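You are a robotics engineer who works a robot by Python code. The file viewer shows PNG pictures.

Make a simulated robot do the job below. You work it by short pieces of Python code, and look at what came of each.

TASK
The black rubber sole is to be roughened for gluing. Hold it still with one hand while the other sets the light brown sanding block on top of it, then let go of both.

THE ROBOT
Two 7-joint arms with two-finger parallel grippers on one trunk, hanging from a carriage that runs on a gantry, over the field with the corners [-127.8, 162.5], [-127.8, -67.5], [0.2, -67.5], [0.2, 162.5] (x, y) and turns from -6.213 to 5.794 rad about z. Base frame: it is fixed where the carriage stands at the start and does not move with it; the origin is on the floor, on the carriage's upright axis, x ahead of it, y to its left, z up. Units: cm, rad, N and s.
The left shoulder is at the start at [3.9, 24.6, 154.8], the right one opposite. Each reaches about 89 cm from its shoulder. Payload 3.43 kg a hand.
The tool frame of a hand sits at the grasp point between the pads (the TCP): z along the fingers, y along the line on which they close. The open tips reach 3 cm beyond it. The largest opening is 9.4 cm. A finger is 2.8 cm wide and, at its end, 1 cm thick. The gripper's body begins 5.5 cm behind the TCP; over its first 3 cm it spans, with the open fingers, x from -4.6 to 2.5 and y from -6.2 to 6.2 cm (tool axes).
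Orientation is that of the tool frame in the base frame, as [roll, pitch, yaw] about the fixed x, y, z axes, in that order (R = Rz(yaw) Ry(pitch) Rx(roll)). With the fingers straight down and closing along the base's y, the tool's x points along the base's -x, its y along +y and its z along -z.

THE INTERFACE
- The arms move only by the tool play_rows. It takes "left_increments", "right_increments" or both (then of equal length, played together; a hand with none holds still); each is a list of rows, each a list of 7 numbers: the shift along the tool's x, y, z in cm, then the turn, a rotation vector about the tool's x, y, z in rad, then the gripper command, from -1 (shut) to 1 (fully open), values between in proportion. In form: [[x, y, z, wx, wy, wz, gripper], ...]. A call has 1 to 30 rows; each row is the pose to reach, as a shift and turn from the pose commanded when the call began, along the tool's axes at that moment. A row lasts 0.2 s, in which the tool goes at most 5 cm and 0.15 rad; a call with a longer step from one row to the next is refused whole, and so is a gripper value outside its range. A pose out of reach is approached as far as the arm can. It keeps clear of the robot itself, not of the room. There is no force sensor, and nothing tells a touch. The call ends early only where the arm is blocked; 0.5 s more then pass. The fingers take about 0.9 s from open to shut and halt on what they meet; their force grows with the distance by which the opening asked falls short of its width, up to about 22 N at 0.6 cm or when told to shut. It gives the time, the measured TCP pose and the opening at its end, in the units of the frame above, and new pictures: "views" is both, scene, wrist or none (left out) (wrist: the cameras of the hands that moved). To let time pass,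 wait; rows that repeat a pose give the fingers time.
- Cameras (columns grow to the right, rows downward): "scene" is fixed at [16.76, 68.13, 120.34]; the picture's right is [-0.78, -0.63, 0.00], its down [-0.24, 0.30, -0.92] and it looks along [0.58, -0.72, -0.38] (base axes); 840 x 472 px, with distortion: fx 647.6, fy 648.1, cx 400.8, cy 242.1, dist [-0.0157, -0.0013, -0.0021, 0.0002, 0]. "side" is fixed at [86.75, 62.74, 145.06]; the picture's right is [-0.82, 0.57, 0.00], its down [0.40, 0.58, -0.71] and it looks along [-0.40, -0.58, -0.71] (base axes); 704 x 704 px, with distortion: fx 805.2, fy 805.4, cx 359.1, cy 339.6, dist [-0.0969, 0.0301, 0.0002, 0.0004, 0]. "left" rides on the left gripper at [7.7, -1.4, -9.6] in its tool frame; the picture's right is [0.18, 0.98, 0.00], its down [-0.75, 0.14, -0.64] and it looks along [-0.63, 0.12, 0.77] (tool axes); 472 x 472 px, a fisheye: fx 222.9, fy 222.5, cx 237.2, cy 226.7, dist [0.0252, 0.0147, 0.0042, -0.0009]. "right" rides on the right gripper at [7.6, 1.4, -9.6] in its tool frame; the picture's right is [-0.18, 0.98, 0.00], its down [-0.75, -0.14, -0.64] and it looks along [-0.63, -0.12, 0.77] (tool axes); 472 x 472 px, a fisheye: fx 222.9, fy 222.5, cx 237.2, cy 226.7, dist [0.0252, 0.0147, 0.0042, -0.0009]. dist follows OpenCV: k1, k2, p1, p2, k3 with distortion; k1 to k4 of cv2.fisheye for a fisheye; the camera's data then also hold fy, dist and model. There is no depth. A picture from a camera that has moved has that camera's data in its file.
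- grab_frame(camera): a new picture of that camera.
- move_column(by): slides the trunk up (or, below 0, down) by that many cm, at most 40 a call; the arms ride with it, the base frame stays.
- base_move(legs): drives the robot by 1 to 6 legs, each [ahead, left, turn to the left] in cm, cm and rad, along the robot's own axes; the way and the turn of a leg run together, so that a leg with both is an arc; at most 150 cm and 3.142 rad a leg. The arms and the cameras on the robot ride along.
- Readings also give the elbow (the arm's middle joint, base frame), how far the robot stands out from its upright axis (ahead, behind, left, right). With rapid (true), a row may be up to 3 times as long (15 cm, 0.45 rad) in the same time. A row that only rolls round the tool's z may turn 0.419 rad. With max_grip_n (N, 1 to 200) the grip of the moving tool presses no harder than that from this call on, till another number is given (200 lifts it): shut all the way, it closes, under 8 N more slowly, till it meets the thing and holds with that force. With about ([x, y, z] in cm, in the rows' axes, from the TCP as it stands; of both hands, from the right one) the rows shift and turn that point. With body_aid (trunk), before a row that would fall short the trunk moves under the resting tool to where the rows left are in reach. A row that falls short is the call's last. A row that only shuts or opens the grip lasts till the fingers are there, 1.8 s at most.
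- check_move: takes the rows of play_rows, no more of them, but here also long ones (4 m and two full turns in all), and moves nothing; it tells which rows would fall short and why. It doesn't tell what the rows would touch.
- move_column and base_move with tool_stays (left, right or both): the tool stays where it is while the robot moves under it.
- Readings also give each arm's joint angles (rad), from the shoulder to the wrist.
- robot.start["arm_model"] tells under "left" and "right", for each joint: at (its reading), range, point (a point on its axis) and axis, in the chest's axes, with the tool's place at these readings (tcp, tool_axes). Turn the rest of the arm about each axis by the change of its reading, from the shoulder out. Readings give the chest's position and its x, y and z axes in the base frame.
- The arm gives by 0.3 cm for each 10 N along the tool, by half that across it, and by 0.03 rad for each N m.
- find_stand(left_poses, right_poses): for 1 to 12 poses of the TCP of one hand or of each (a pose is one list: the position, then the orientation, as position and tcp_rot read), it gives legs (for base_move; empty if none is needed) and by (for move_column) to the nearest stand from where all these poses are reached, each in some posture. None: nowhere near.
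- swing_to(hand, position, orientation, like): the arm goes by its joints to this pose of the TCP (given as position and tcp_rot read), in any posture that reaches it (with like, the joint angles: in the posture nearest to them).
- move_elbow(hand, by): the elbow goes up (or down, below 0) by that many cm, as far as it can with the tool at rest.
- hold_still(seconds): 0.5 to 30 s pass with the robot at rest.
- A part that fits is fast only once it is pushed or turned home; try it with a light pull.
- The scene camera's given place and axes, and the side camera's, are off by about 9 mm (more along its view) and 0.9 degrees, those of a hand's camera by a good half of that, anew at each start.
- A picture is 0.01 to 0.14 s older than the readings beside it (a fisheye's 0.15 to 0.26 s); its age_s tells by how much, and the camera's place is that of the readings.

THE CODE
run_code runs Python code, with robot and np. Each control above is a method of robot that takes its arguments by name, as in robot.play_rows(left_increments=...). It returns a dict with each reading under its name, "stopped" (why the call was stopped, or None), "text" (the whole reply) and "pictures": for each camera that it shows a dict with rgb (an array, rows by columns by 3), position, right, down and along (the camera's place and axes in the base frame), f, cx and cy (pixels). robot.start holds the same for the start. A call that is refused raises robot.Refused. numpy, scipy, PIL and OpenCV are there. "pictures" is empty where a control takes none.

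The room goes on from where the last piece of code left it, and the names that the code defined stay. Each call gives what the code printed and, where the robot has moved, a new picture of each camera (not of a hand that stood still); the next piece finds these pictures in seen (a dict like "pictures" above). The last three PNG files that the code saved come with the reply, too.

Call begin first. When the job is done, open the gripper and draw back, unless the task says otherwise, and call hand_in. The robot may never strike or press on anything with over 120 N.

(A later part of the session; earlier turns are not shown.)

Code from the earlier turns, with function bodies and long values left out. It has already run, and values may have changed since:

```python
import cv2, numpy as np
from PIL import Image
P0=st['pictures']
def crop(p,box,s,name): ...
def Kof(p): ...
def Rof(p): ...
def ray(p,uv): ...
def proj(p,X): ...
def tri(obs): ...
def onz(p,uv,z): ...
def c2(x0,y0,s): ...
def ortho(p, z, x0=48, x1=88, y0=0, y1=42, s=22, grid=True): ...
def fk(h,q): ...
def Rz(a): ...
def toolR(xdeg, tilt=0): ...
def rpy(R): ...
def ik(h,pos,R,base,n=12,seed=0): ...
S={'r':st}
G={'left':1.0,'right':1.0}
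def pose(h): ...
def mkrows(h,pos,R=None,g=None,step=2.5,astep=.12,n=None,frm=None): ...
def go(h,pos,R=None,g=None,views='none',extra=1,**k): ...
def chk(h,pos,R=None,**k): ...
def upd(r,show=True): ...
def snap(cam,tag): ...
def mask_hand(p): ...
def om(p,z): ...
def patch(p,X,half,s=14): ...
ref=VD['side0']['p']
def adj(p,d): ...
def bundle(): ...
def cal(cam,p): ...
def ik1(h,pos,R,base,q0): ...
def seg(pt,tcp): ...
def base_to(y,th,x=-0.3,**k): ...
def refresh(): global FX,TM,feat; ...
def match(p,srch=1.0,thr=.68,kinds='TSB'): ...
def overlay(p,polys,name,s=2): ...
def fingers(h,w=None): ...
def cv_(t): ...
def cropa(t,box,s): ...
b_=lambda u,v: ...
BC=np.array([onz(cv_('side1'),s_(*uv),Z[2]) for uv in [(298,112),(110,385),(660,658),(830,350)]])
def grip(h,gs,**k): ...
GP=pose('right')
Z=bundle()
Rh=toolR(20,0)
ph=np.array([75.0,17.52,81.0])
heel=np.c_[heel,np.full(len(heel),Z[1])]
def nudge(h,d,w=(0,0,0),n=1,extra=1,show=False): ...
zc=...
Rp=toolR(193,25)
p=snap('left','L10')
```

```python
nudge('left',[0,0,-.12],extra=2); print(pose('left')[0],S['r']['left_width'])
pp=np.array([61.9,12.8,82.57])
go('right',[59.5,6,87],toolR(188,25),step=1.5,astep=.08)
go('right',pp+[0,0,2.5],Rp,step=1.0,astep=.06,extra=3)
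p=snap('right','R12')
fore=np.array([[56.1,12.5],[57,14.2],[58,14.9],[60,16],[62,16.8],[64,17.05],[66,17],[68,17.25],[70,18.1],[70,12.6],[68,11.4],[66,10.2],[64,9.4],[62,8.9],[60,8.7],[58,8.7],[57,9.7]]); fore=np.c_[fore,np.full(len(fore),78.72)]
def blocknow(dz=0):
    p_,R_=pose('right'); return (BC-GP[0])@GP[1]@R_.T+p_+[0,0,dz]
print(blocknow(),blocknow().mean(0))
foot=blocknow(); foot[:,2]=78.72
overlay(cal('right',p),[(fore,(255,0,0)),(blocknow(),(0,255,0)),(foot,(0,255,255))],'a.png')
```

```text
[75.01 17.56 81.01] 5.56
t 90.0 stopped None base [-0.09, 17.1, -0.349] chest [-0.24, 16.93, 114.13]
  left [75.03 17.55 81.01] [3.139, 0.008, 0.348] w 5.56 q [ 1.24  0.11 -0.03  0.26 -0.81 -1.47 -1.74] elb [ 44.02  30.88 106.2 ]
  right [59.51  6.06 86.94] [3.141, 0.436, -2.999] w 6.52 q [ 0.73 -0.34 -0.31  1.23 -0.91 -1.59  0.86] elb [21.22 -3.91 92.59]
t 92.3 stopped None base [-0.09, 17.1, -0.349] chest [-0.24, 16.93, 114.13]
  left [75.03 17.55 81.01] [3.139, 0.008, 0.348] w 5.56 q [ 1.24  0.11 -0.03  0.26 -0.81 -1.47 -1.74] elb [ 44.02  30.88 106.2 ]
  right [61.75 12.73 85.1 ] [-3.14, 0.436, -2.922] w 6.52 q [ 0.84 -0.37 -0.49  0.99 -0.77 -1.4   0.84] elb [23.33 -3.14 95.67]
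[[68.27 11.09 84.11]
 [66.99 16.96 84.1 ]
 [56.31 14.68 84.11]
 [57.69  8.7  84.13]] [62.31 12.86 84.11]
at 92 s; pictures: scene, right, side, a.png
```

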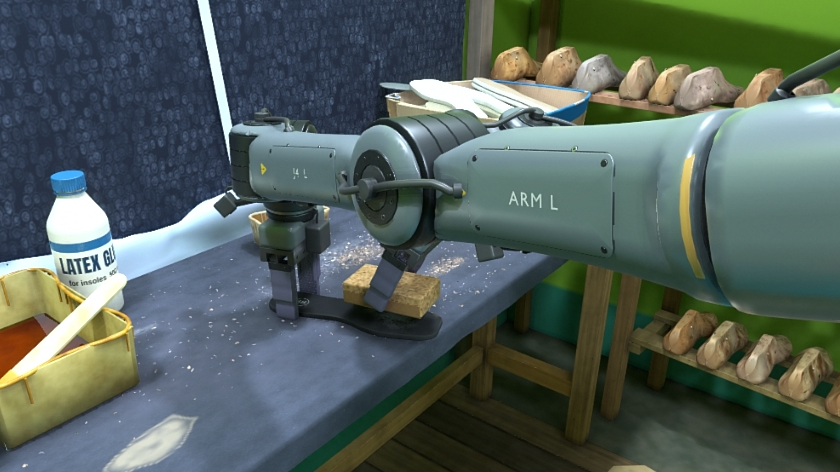

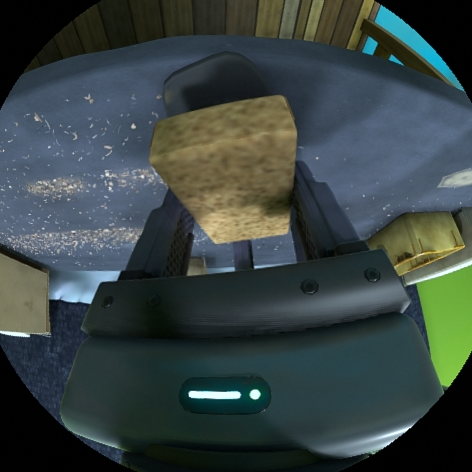

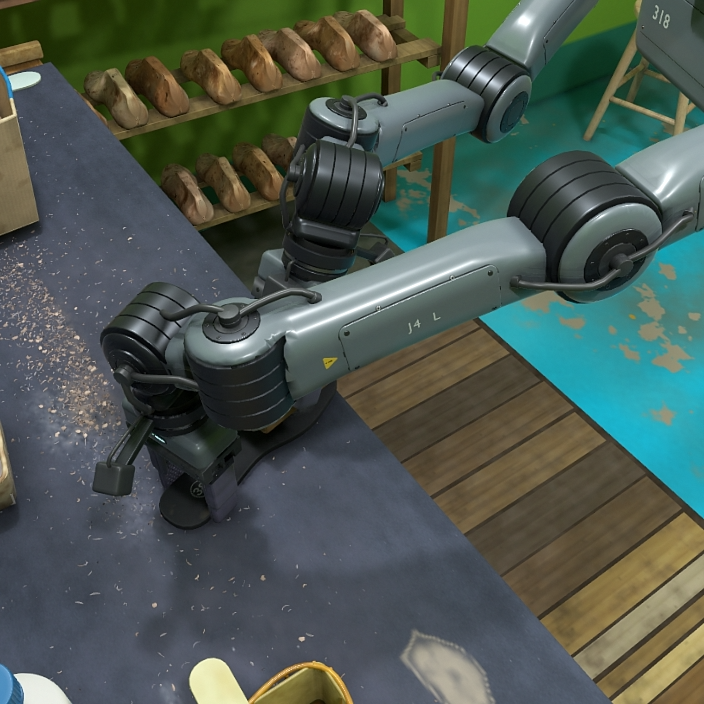

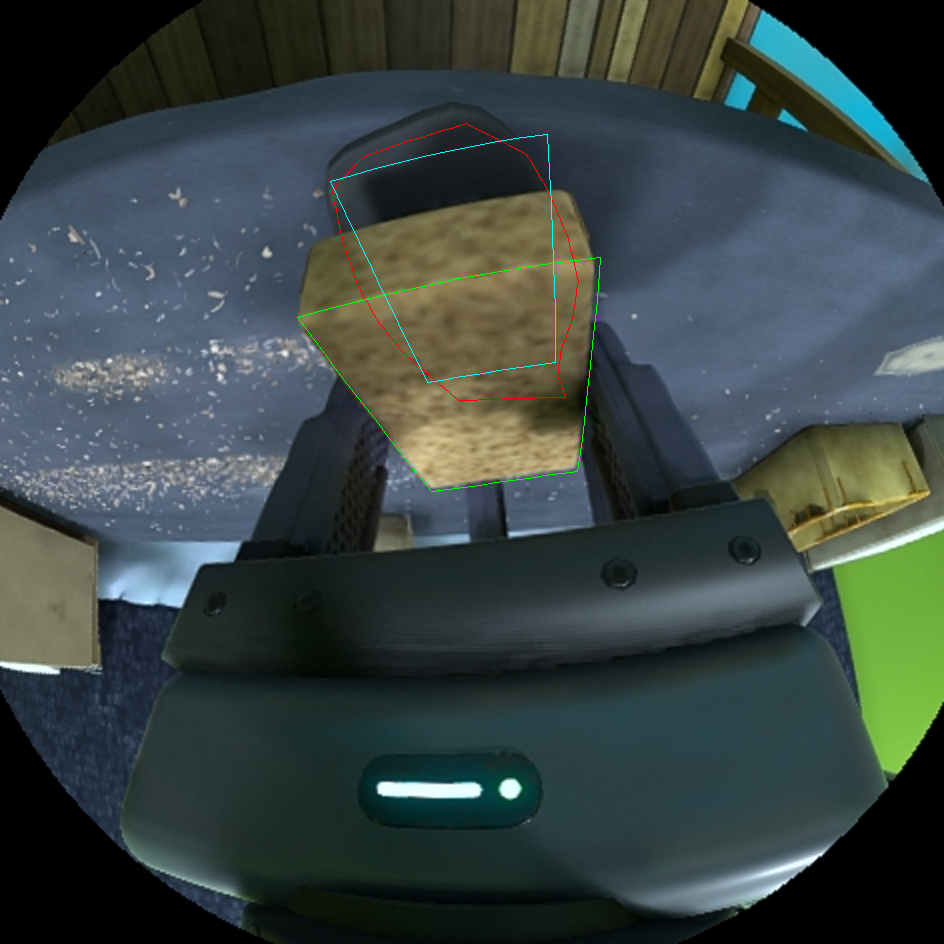

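```python
pp=np.array([62.5,12.9,82.57])
go('right',pp+[0,0,.7],Rp,step=.5,extra=3)
zc=pose('right')[0][2]
for i in range(6):
    nudge('right',[0,0,-.2],extra=2); zc-=.2; z=pose('right')[0][2]
    print(round(zc,2),pose('right')[0],S['r']['right_tcp_rot'],'left',S['r']['left_position'],S['r']['left_width'])
    if z-zc>0.13 and zc<82.7: break
    if zc<82.3: break
p=snap('right','R13'); s=snap('scene','scene2'); l=snap('left','L11')
crop(s,(230,230,490,370),4,'a.png')
```

```text
t 93.8 stopped None base [-0.09, 17.1, -0.349] chest [-0.23, 16.93, 114.13]
  left [75.03 17.54 81.01] [3.139, 0.008, 0.348] w 5.56 q [ 1.24  0.11 -0.03  0.26 -0.81 -1.47 -1.74] elb [ 44.02  30.88 106.2 ]
  right [62.65 12.94 83.26] [-3.14, 0.434, -2.915] w 6.52 q [ 0.87 -0.36 -0.54  0.92 -0.72 -1.32  0.82] elb [23.56 -3.58 96.02]
83.06 [62.59 13.1  83.17] [-3.139, 0.435, -2.916] left [75.03, 17.54, 81.01] 5.56
82.86 [62.6  12.93 82.92] [-3.139, 0.435, -2.916] left [75.04, 17.55, 81.01] 5.56
82.66 [62.54 13.02 82.72] [-3.139, 0.435, -2.916] left [75.04, 17.55, 81.01] 5.56
82.46 [62.66 13.01 82.5 ] [-3.139, 0.435, -2.916] left [75.04, 17.55, 81.01] 5.56
82.26 [62.64 12.92 82.4 ] [-3.14, 0.435, -2.918] left [75.04, 17.54, 81.01] 5.56
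at 97 s; pictures: scene, right, side, a.png
```

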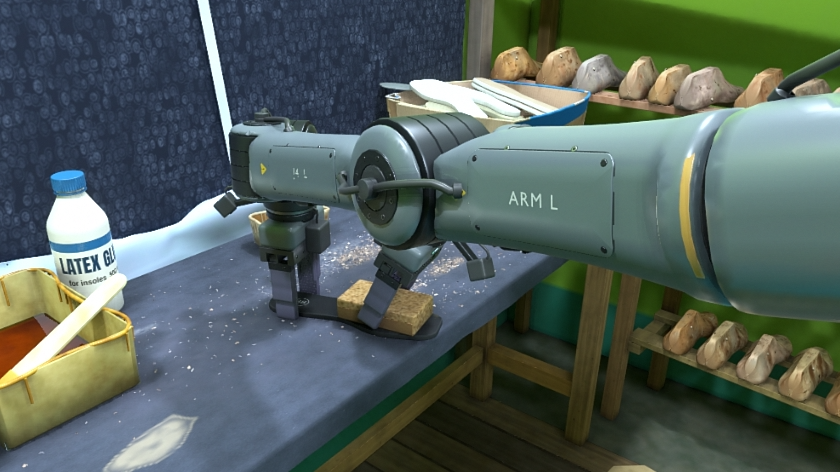

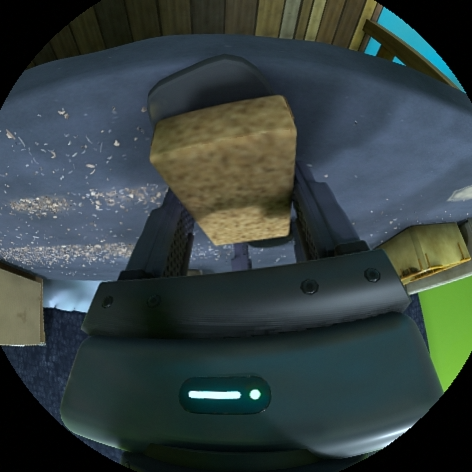

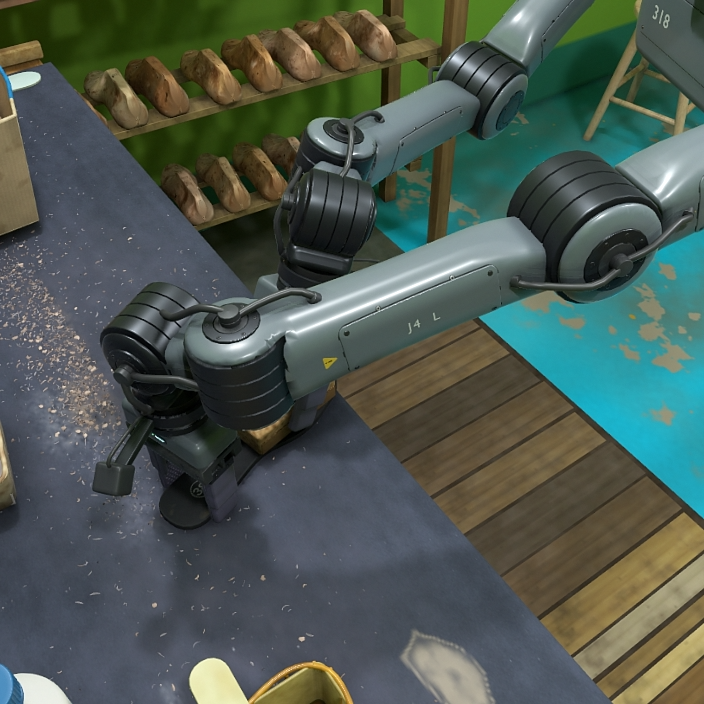

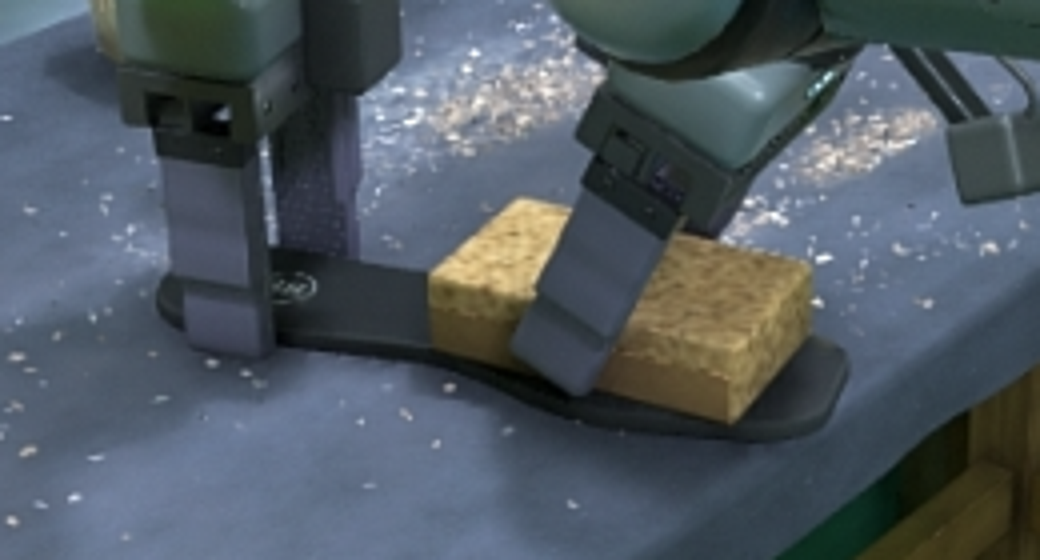

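```python
z0=pose('right')[0][2]
nudge('right',[0,0,-.15],extra=3); z1=pose('right')[0][2]; print(z0,z1)
if z0-z1<0.08:
    nudge('right',[0,0,.17],extra=3); print(pose('right')[0])
    grip('right',[.42,.5,.6,.75,.9,.9,.9])
    upd(robot.hold_still(seconds=1.0),False)
    if S['r']['right_width']>8.3:
        nudge('right',[-1.2,-.3,3.5],n=6,extra=2,show=True)
s=snap('scene','scene3'); crop(s,(230,230,490,370),4,'a.png')
```

```text
82.4 82.39
[62.64 12.92 82.39]
t 101.9 stopped None base [-0.09, 17.1, -0.349] chest [-0.23, 16.93, 114.13]
  left [75.04 17.54 81.  ] [3.141, 0.004, 0.349] w 5.56 q [ 1.24  0.11 -0.03  0.26 -0.8  -1.47 -1.74] elb [ 44.02  30.88 106.2 ]
  right [62.55 12.94 82.33] [3.141, 0.438, -2.917] w 8.89 q [ 0.86 -0.35 -0.56  0.91 -0.7  -1.3   0.81] elb [23.48 -3.74 95.94]
t 104.7 stopped None base [-0.09, 17.1, -0.349] chest [-0.23, 16.91, 114.2]
  left [75.05 17.54 81.  ] [3.141, 0.004, 0.349] w 5.56 q [ 1.24  0.11 -0.03  0.26 -0.8  -1.47 -1.74] elb [ 44.33  31.1  105.74]
  right [61.39 12.76 85.82] [3.141, 0.438, -2.917] w 8.89 q [ 0.84 -0.37 -0.47  1.01 -0.83 -1.42  0.88] elb [23.64 -3.31 95.32]
at 105 s; pictures: scene, right, side, a.png
```

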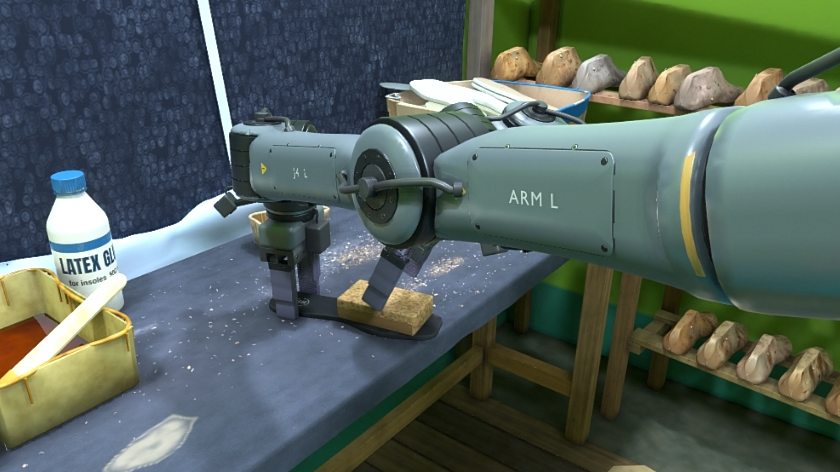

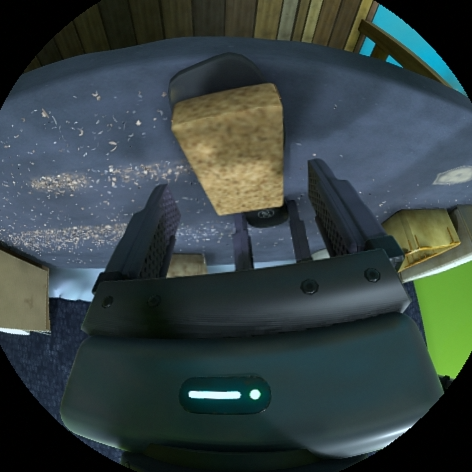

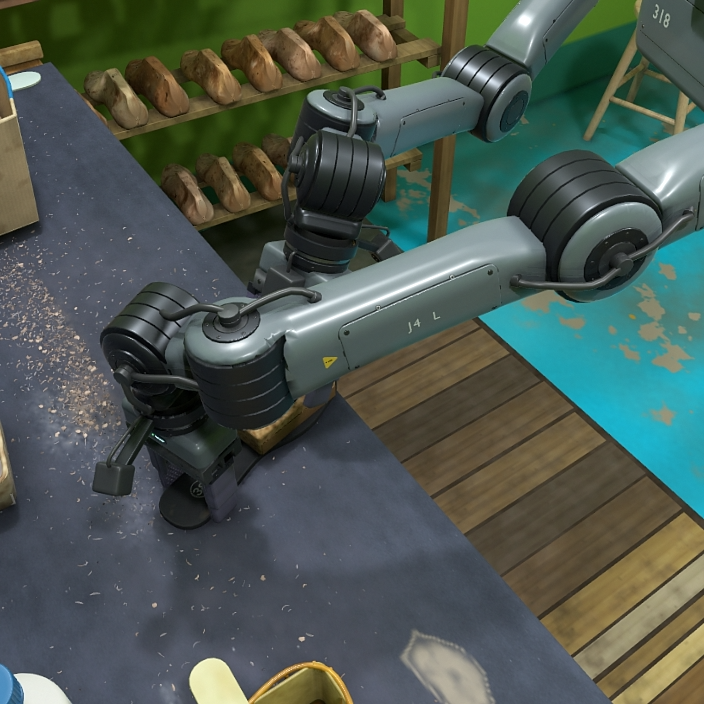

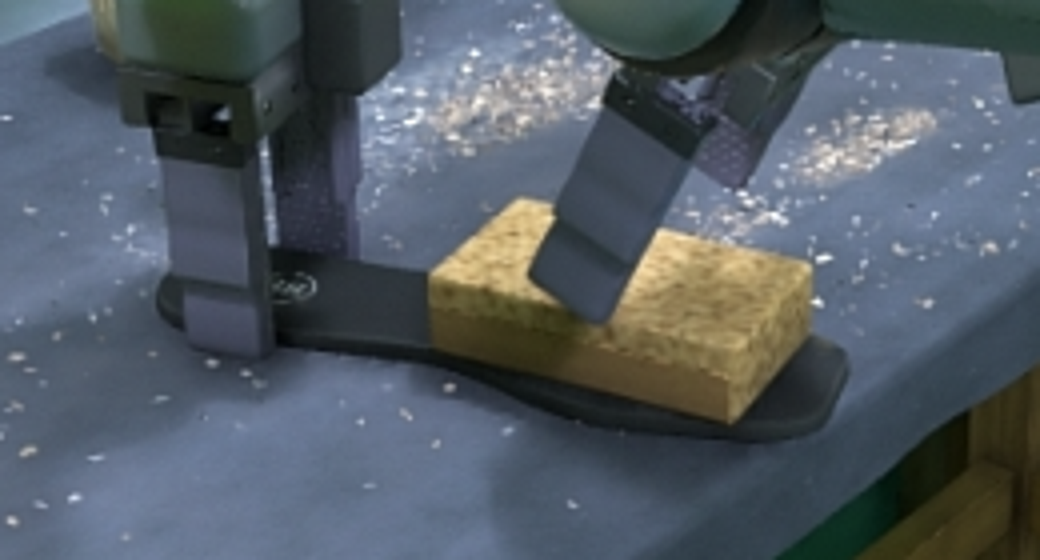

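```python
go('right',[59.5,11.5,88.5],Rp,step=1)
go('right',[53,-5,91],toolR(178,35),g=1.0,step=2,astep=.08)
nudge('left',[0,0,.12],extra=2)
grip('left',[.22,.3,.45,.6,.75,.75,.75])
if S['r']['left_width']>7.5:
    nudge('left',[0,0,2],n=4,extra=1)
    nudge('left',[0,0,5],n=4,extra=2,show=True)
s=snap('scene','scene4'); crop(s,(230,230,490,370),4,'a.png')
```

```text
t 108.5 stopped None base [-0.09, 17.1, -0.349] chest [-0.25, 16.99, 113.84]
  left [75.02 17.54 81.  ] [-3.141, 0.007, 0.349] w 5.56 q [ 1.24  0.11 -0.03  0.26 -0.81 -1.48 -1.74] elb [ 44.03  31.08 105.59]
  right [59.59 11.44 88.47] [3.139, 0.438, -2.908] w 8.89 q [ 1.55 -0.14 -1.57  1.06 -1.19 -0.26  2.13] elb [ 28.77 -11.61 113.14]
t 110.8 stopped None base [-0.09, 17.11, -0.349] chest [-0.16, 16.95, 113.91]
  left [75.04 17.59 80.96] [-3.141, 0.007, 0.347] w 5.56 q [ 1.24  0.11 -0.03  0.26 -0.81 -1.48 -1.74] elb [ 43.92  31.01 105.76]
  right [52.81 -4.84 90.96] [3.139, 0.611, 3.101] w 9.37 q [ 1.56  0.41 -1.55  1.72 -1.22 -0.51  2.48] elb [ 22.04 -28.34 113.48]
t 113.7 stopped None base [-0.09, 17.1, -0.349] chest [-0.17, 16.94, 113.9]
  left [75.01 17.59 81.  ] [-3.141, 0.007, 0.349] w 8.27 q [ 1.24  0.11 -0.03  0.26 -0.81 -1.48 -1.74] elb [ 43.92  31.01 105.76]
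  right [52.82 -4.84 90.97] [3.14, 0.61, 3.101] w 9.37 q [ 1.56  0.4  -1.55  1.72 -1.22 -0.51  2.48] elb [ 22.11 -28.45 113.61]
t 116.1 stopped None base [-0.09, 17.1, -0.349] chest [-0.18, 16.94, 113.9]
  left [75.11 17.53 88.02] [-3.141, 0.007, 0.349] w 8.27 q [ 1.35  0.12  0.06  0.23 -0.99 -1.61 -1.58] elb [ 44.64  31.13 109.46]
  right [52.81 -4.84 90.96] [3.14, 0.61, 3.101] w 9.37 q [ 1.56  0.4  -1.55  1.72 -1.22 -0.51  2.48] elb [ 22.11 -28.45 113.61]
at 116 s; pictures: scene, right, left, side, a.png
```

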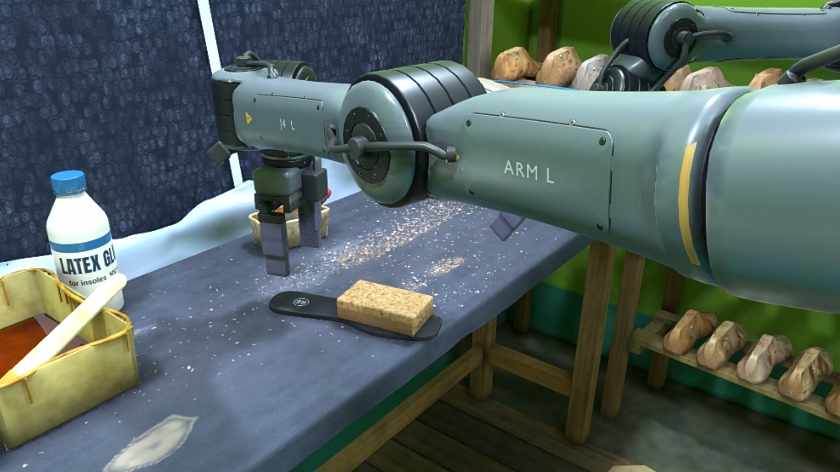

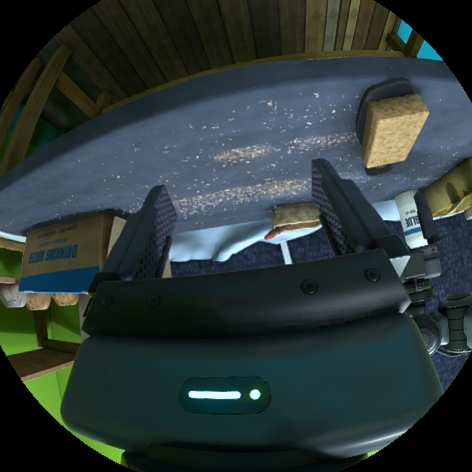

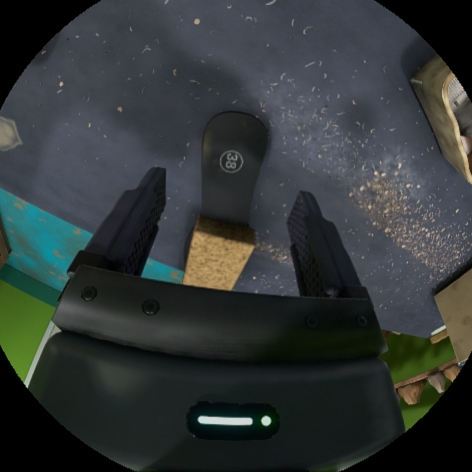

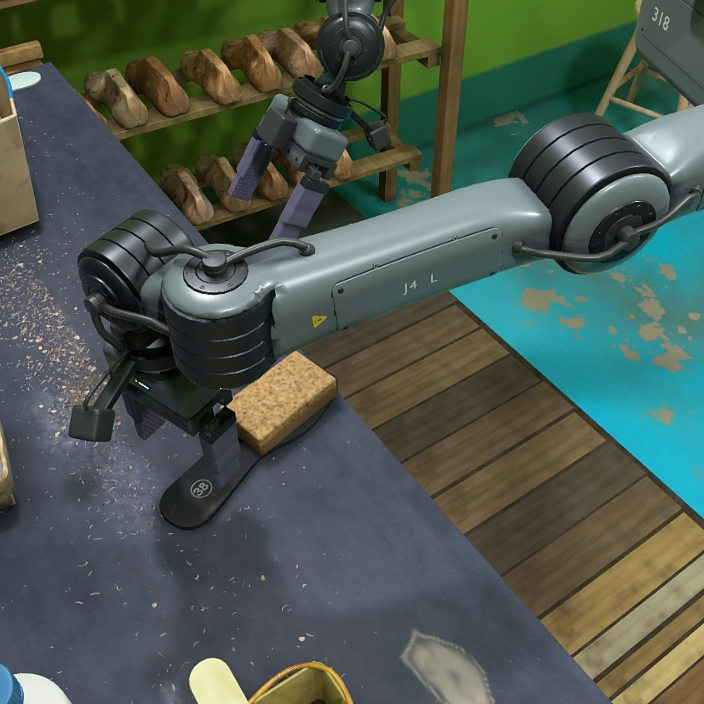

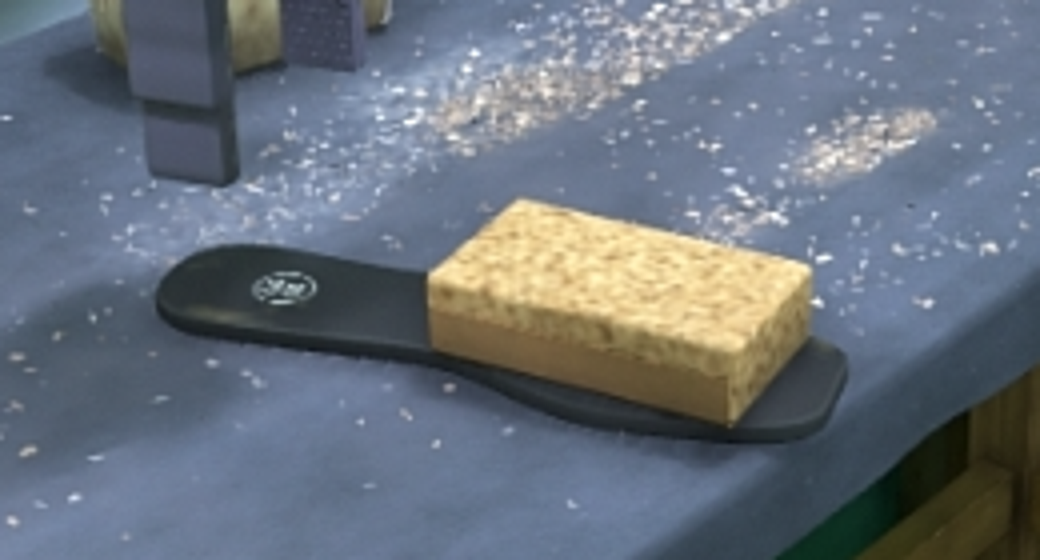

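```python
grip('left',[1,1])
upd(robot.move_column(by=32))
upd(robot.hold_still(seconds=3),False)
s=snap('scene','sceneF'); d=snap('side','sideF')
Image.fromarray(np.hstack([ortho(cal('side',q),78.75,x0=52,x1=84,y0=2,y1=28,s=26) for q in (ref,d)])).save('a.png')
Image.fromarray(np.vstack([P0['scene']['rgb'],s['rgb']])).save('b.png')
```

```text
t 117.1 stopped None base [-0.09, 17.1, -0.349] chest [-0.17, 16.94, 113.9]
  left [75.11 17.52 88.01] [-3.141, 0.007, 0.349] w 9.38 q [ 1.35  0.12  0.06  0.23 -0.99 -1.61 -1.58] elb [ 44.64  31.13 109.46]
  right [52.82 -4.83 90.97] [3.14, 0.61, 3.101] w 9.37 q [ 1.56  0.4  -1.55  1.72 -1.22 -0.51  2.48] elb [ 22.11 -28.45 113.61]
t 122.2 stopped None base [-0.09, 17.1, -0.349] chest [-0.31, 16.97, 146.0]
  left [ 75.1   17.49 120.04] [-3.141, 0.007, 0.349] w 9.38 q [ 1.33  0.12  0.07  0.26 -0.99 -1.62 -1.58] elb [ 44.71  31.05 141.02]
  right [ 52.88  -4.98 122.91] [3.14, 0.61, 3.101] w 9.37 q [ 1.55  0.4  -1.55  1.72 -1.22 -0.52  2.48] elb [ 21.9  -28.2  145.44]
at 125 s; pictures: scene, right, left, side, a.png, b.png
```

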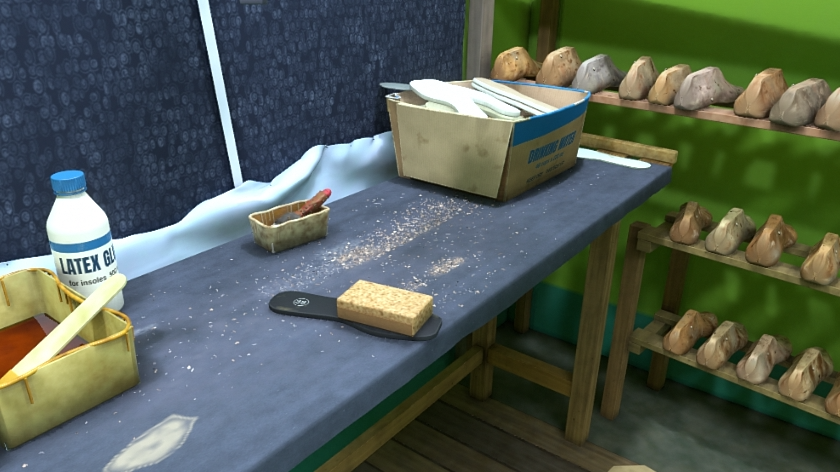

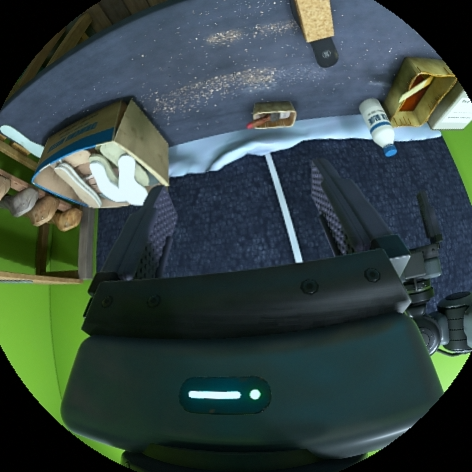

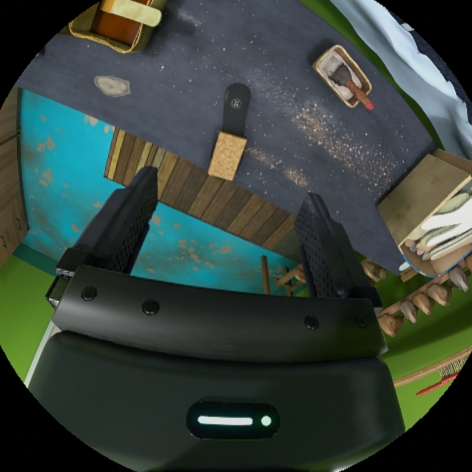

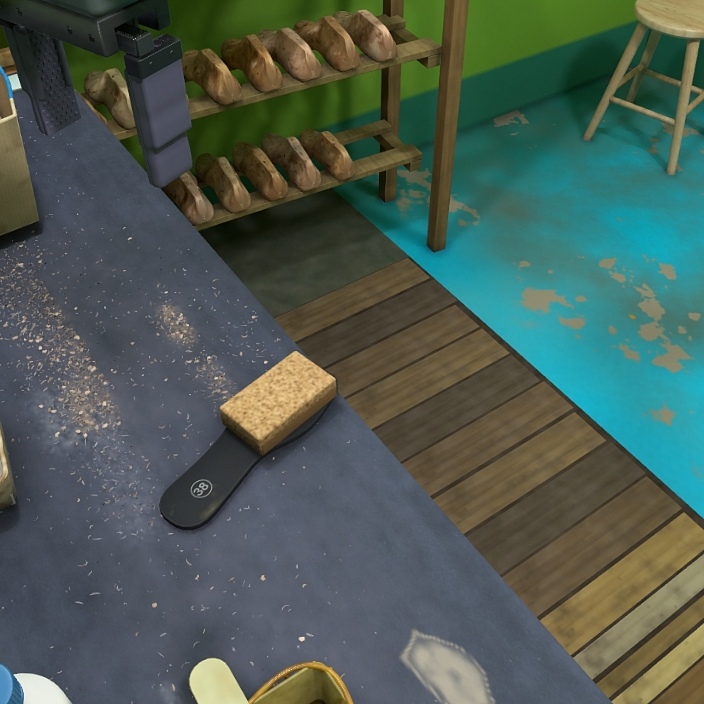

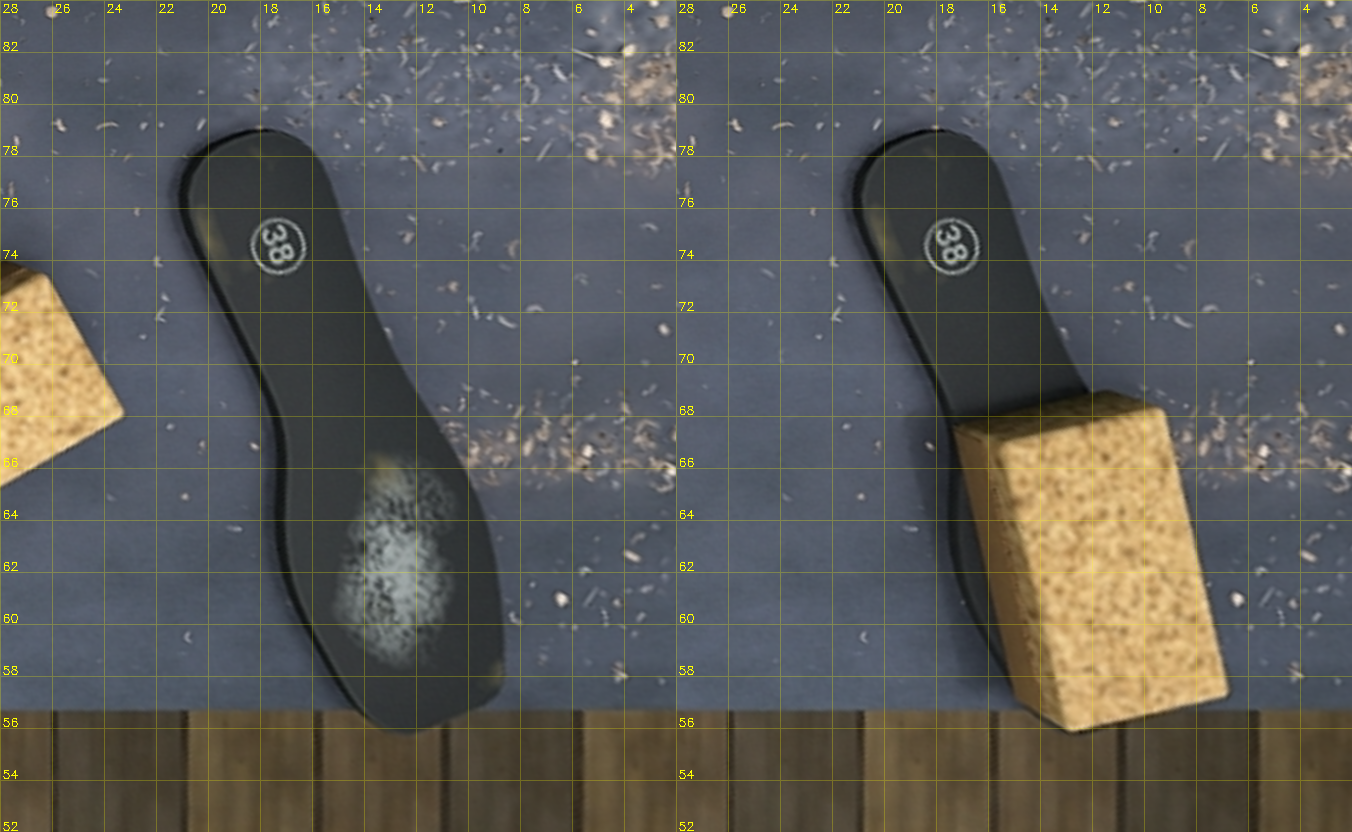

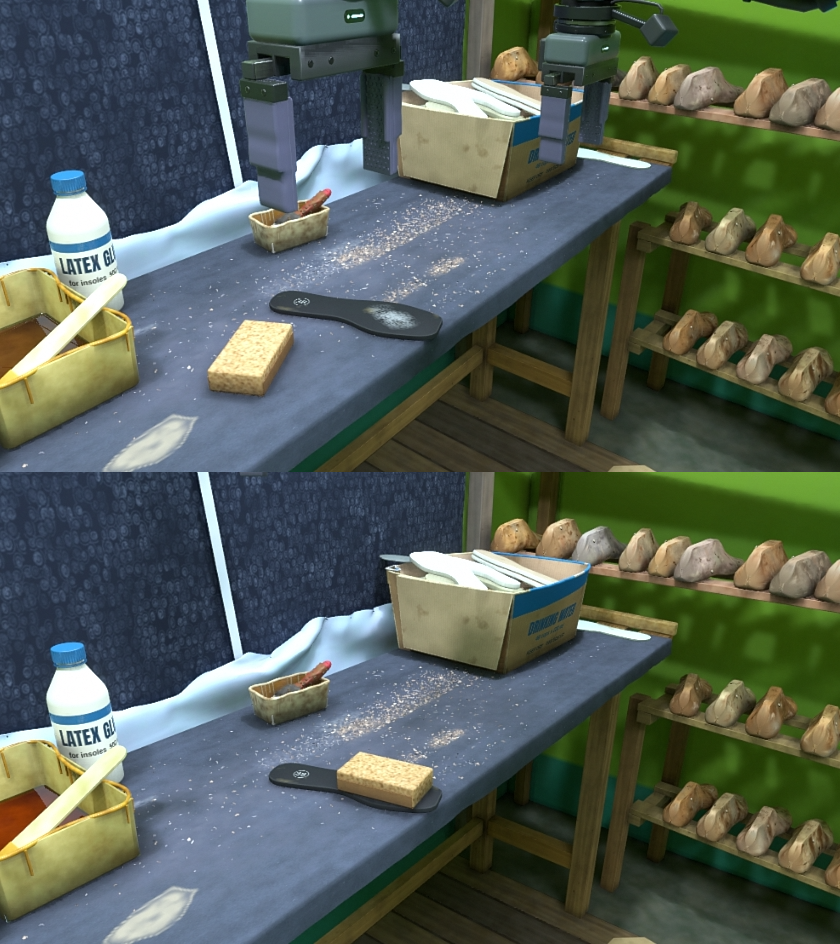

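Request:
hand_in()

```text
Handed in.
```

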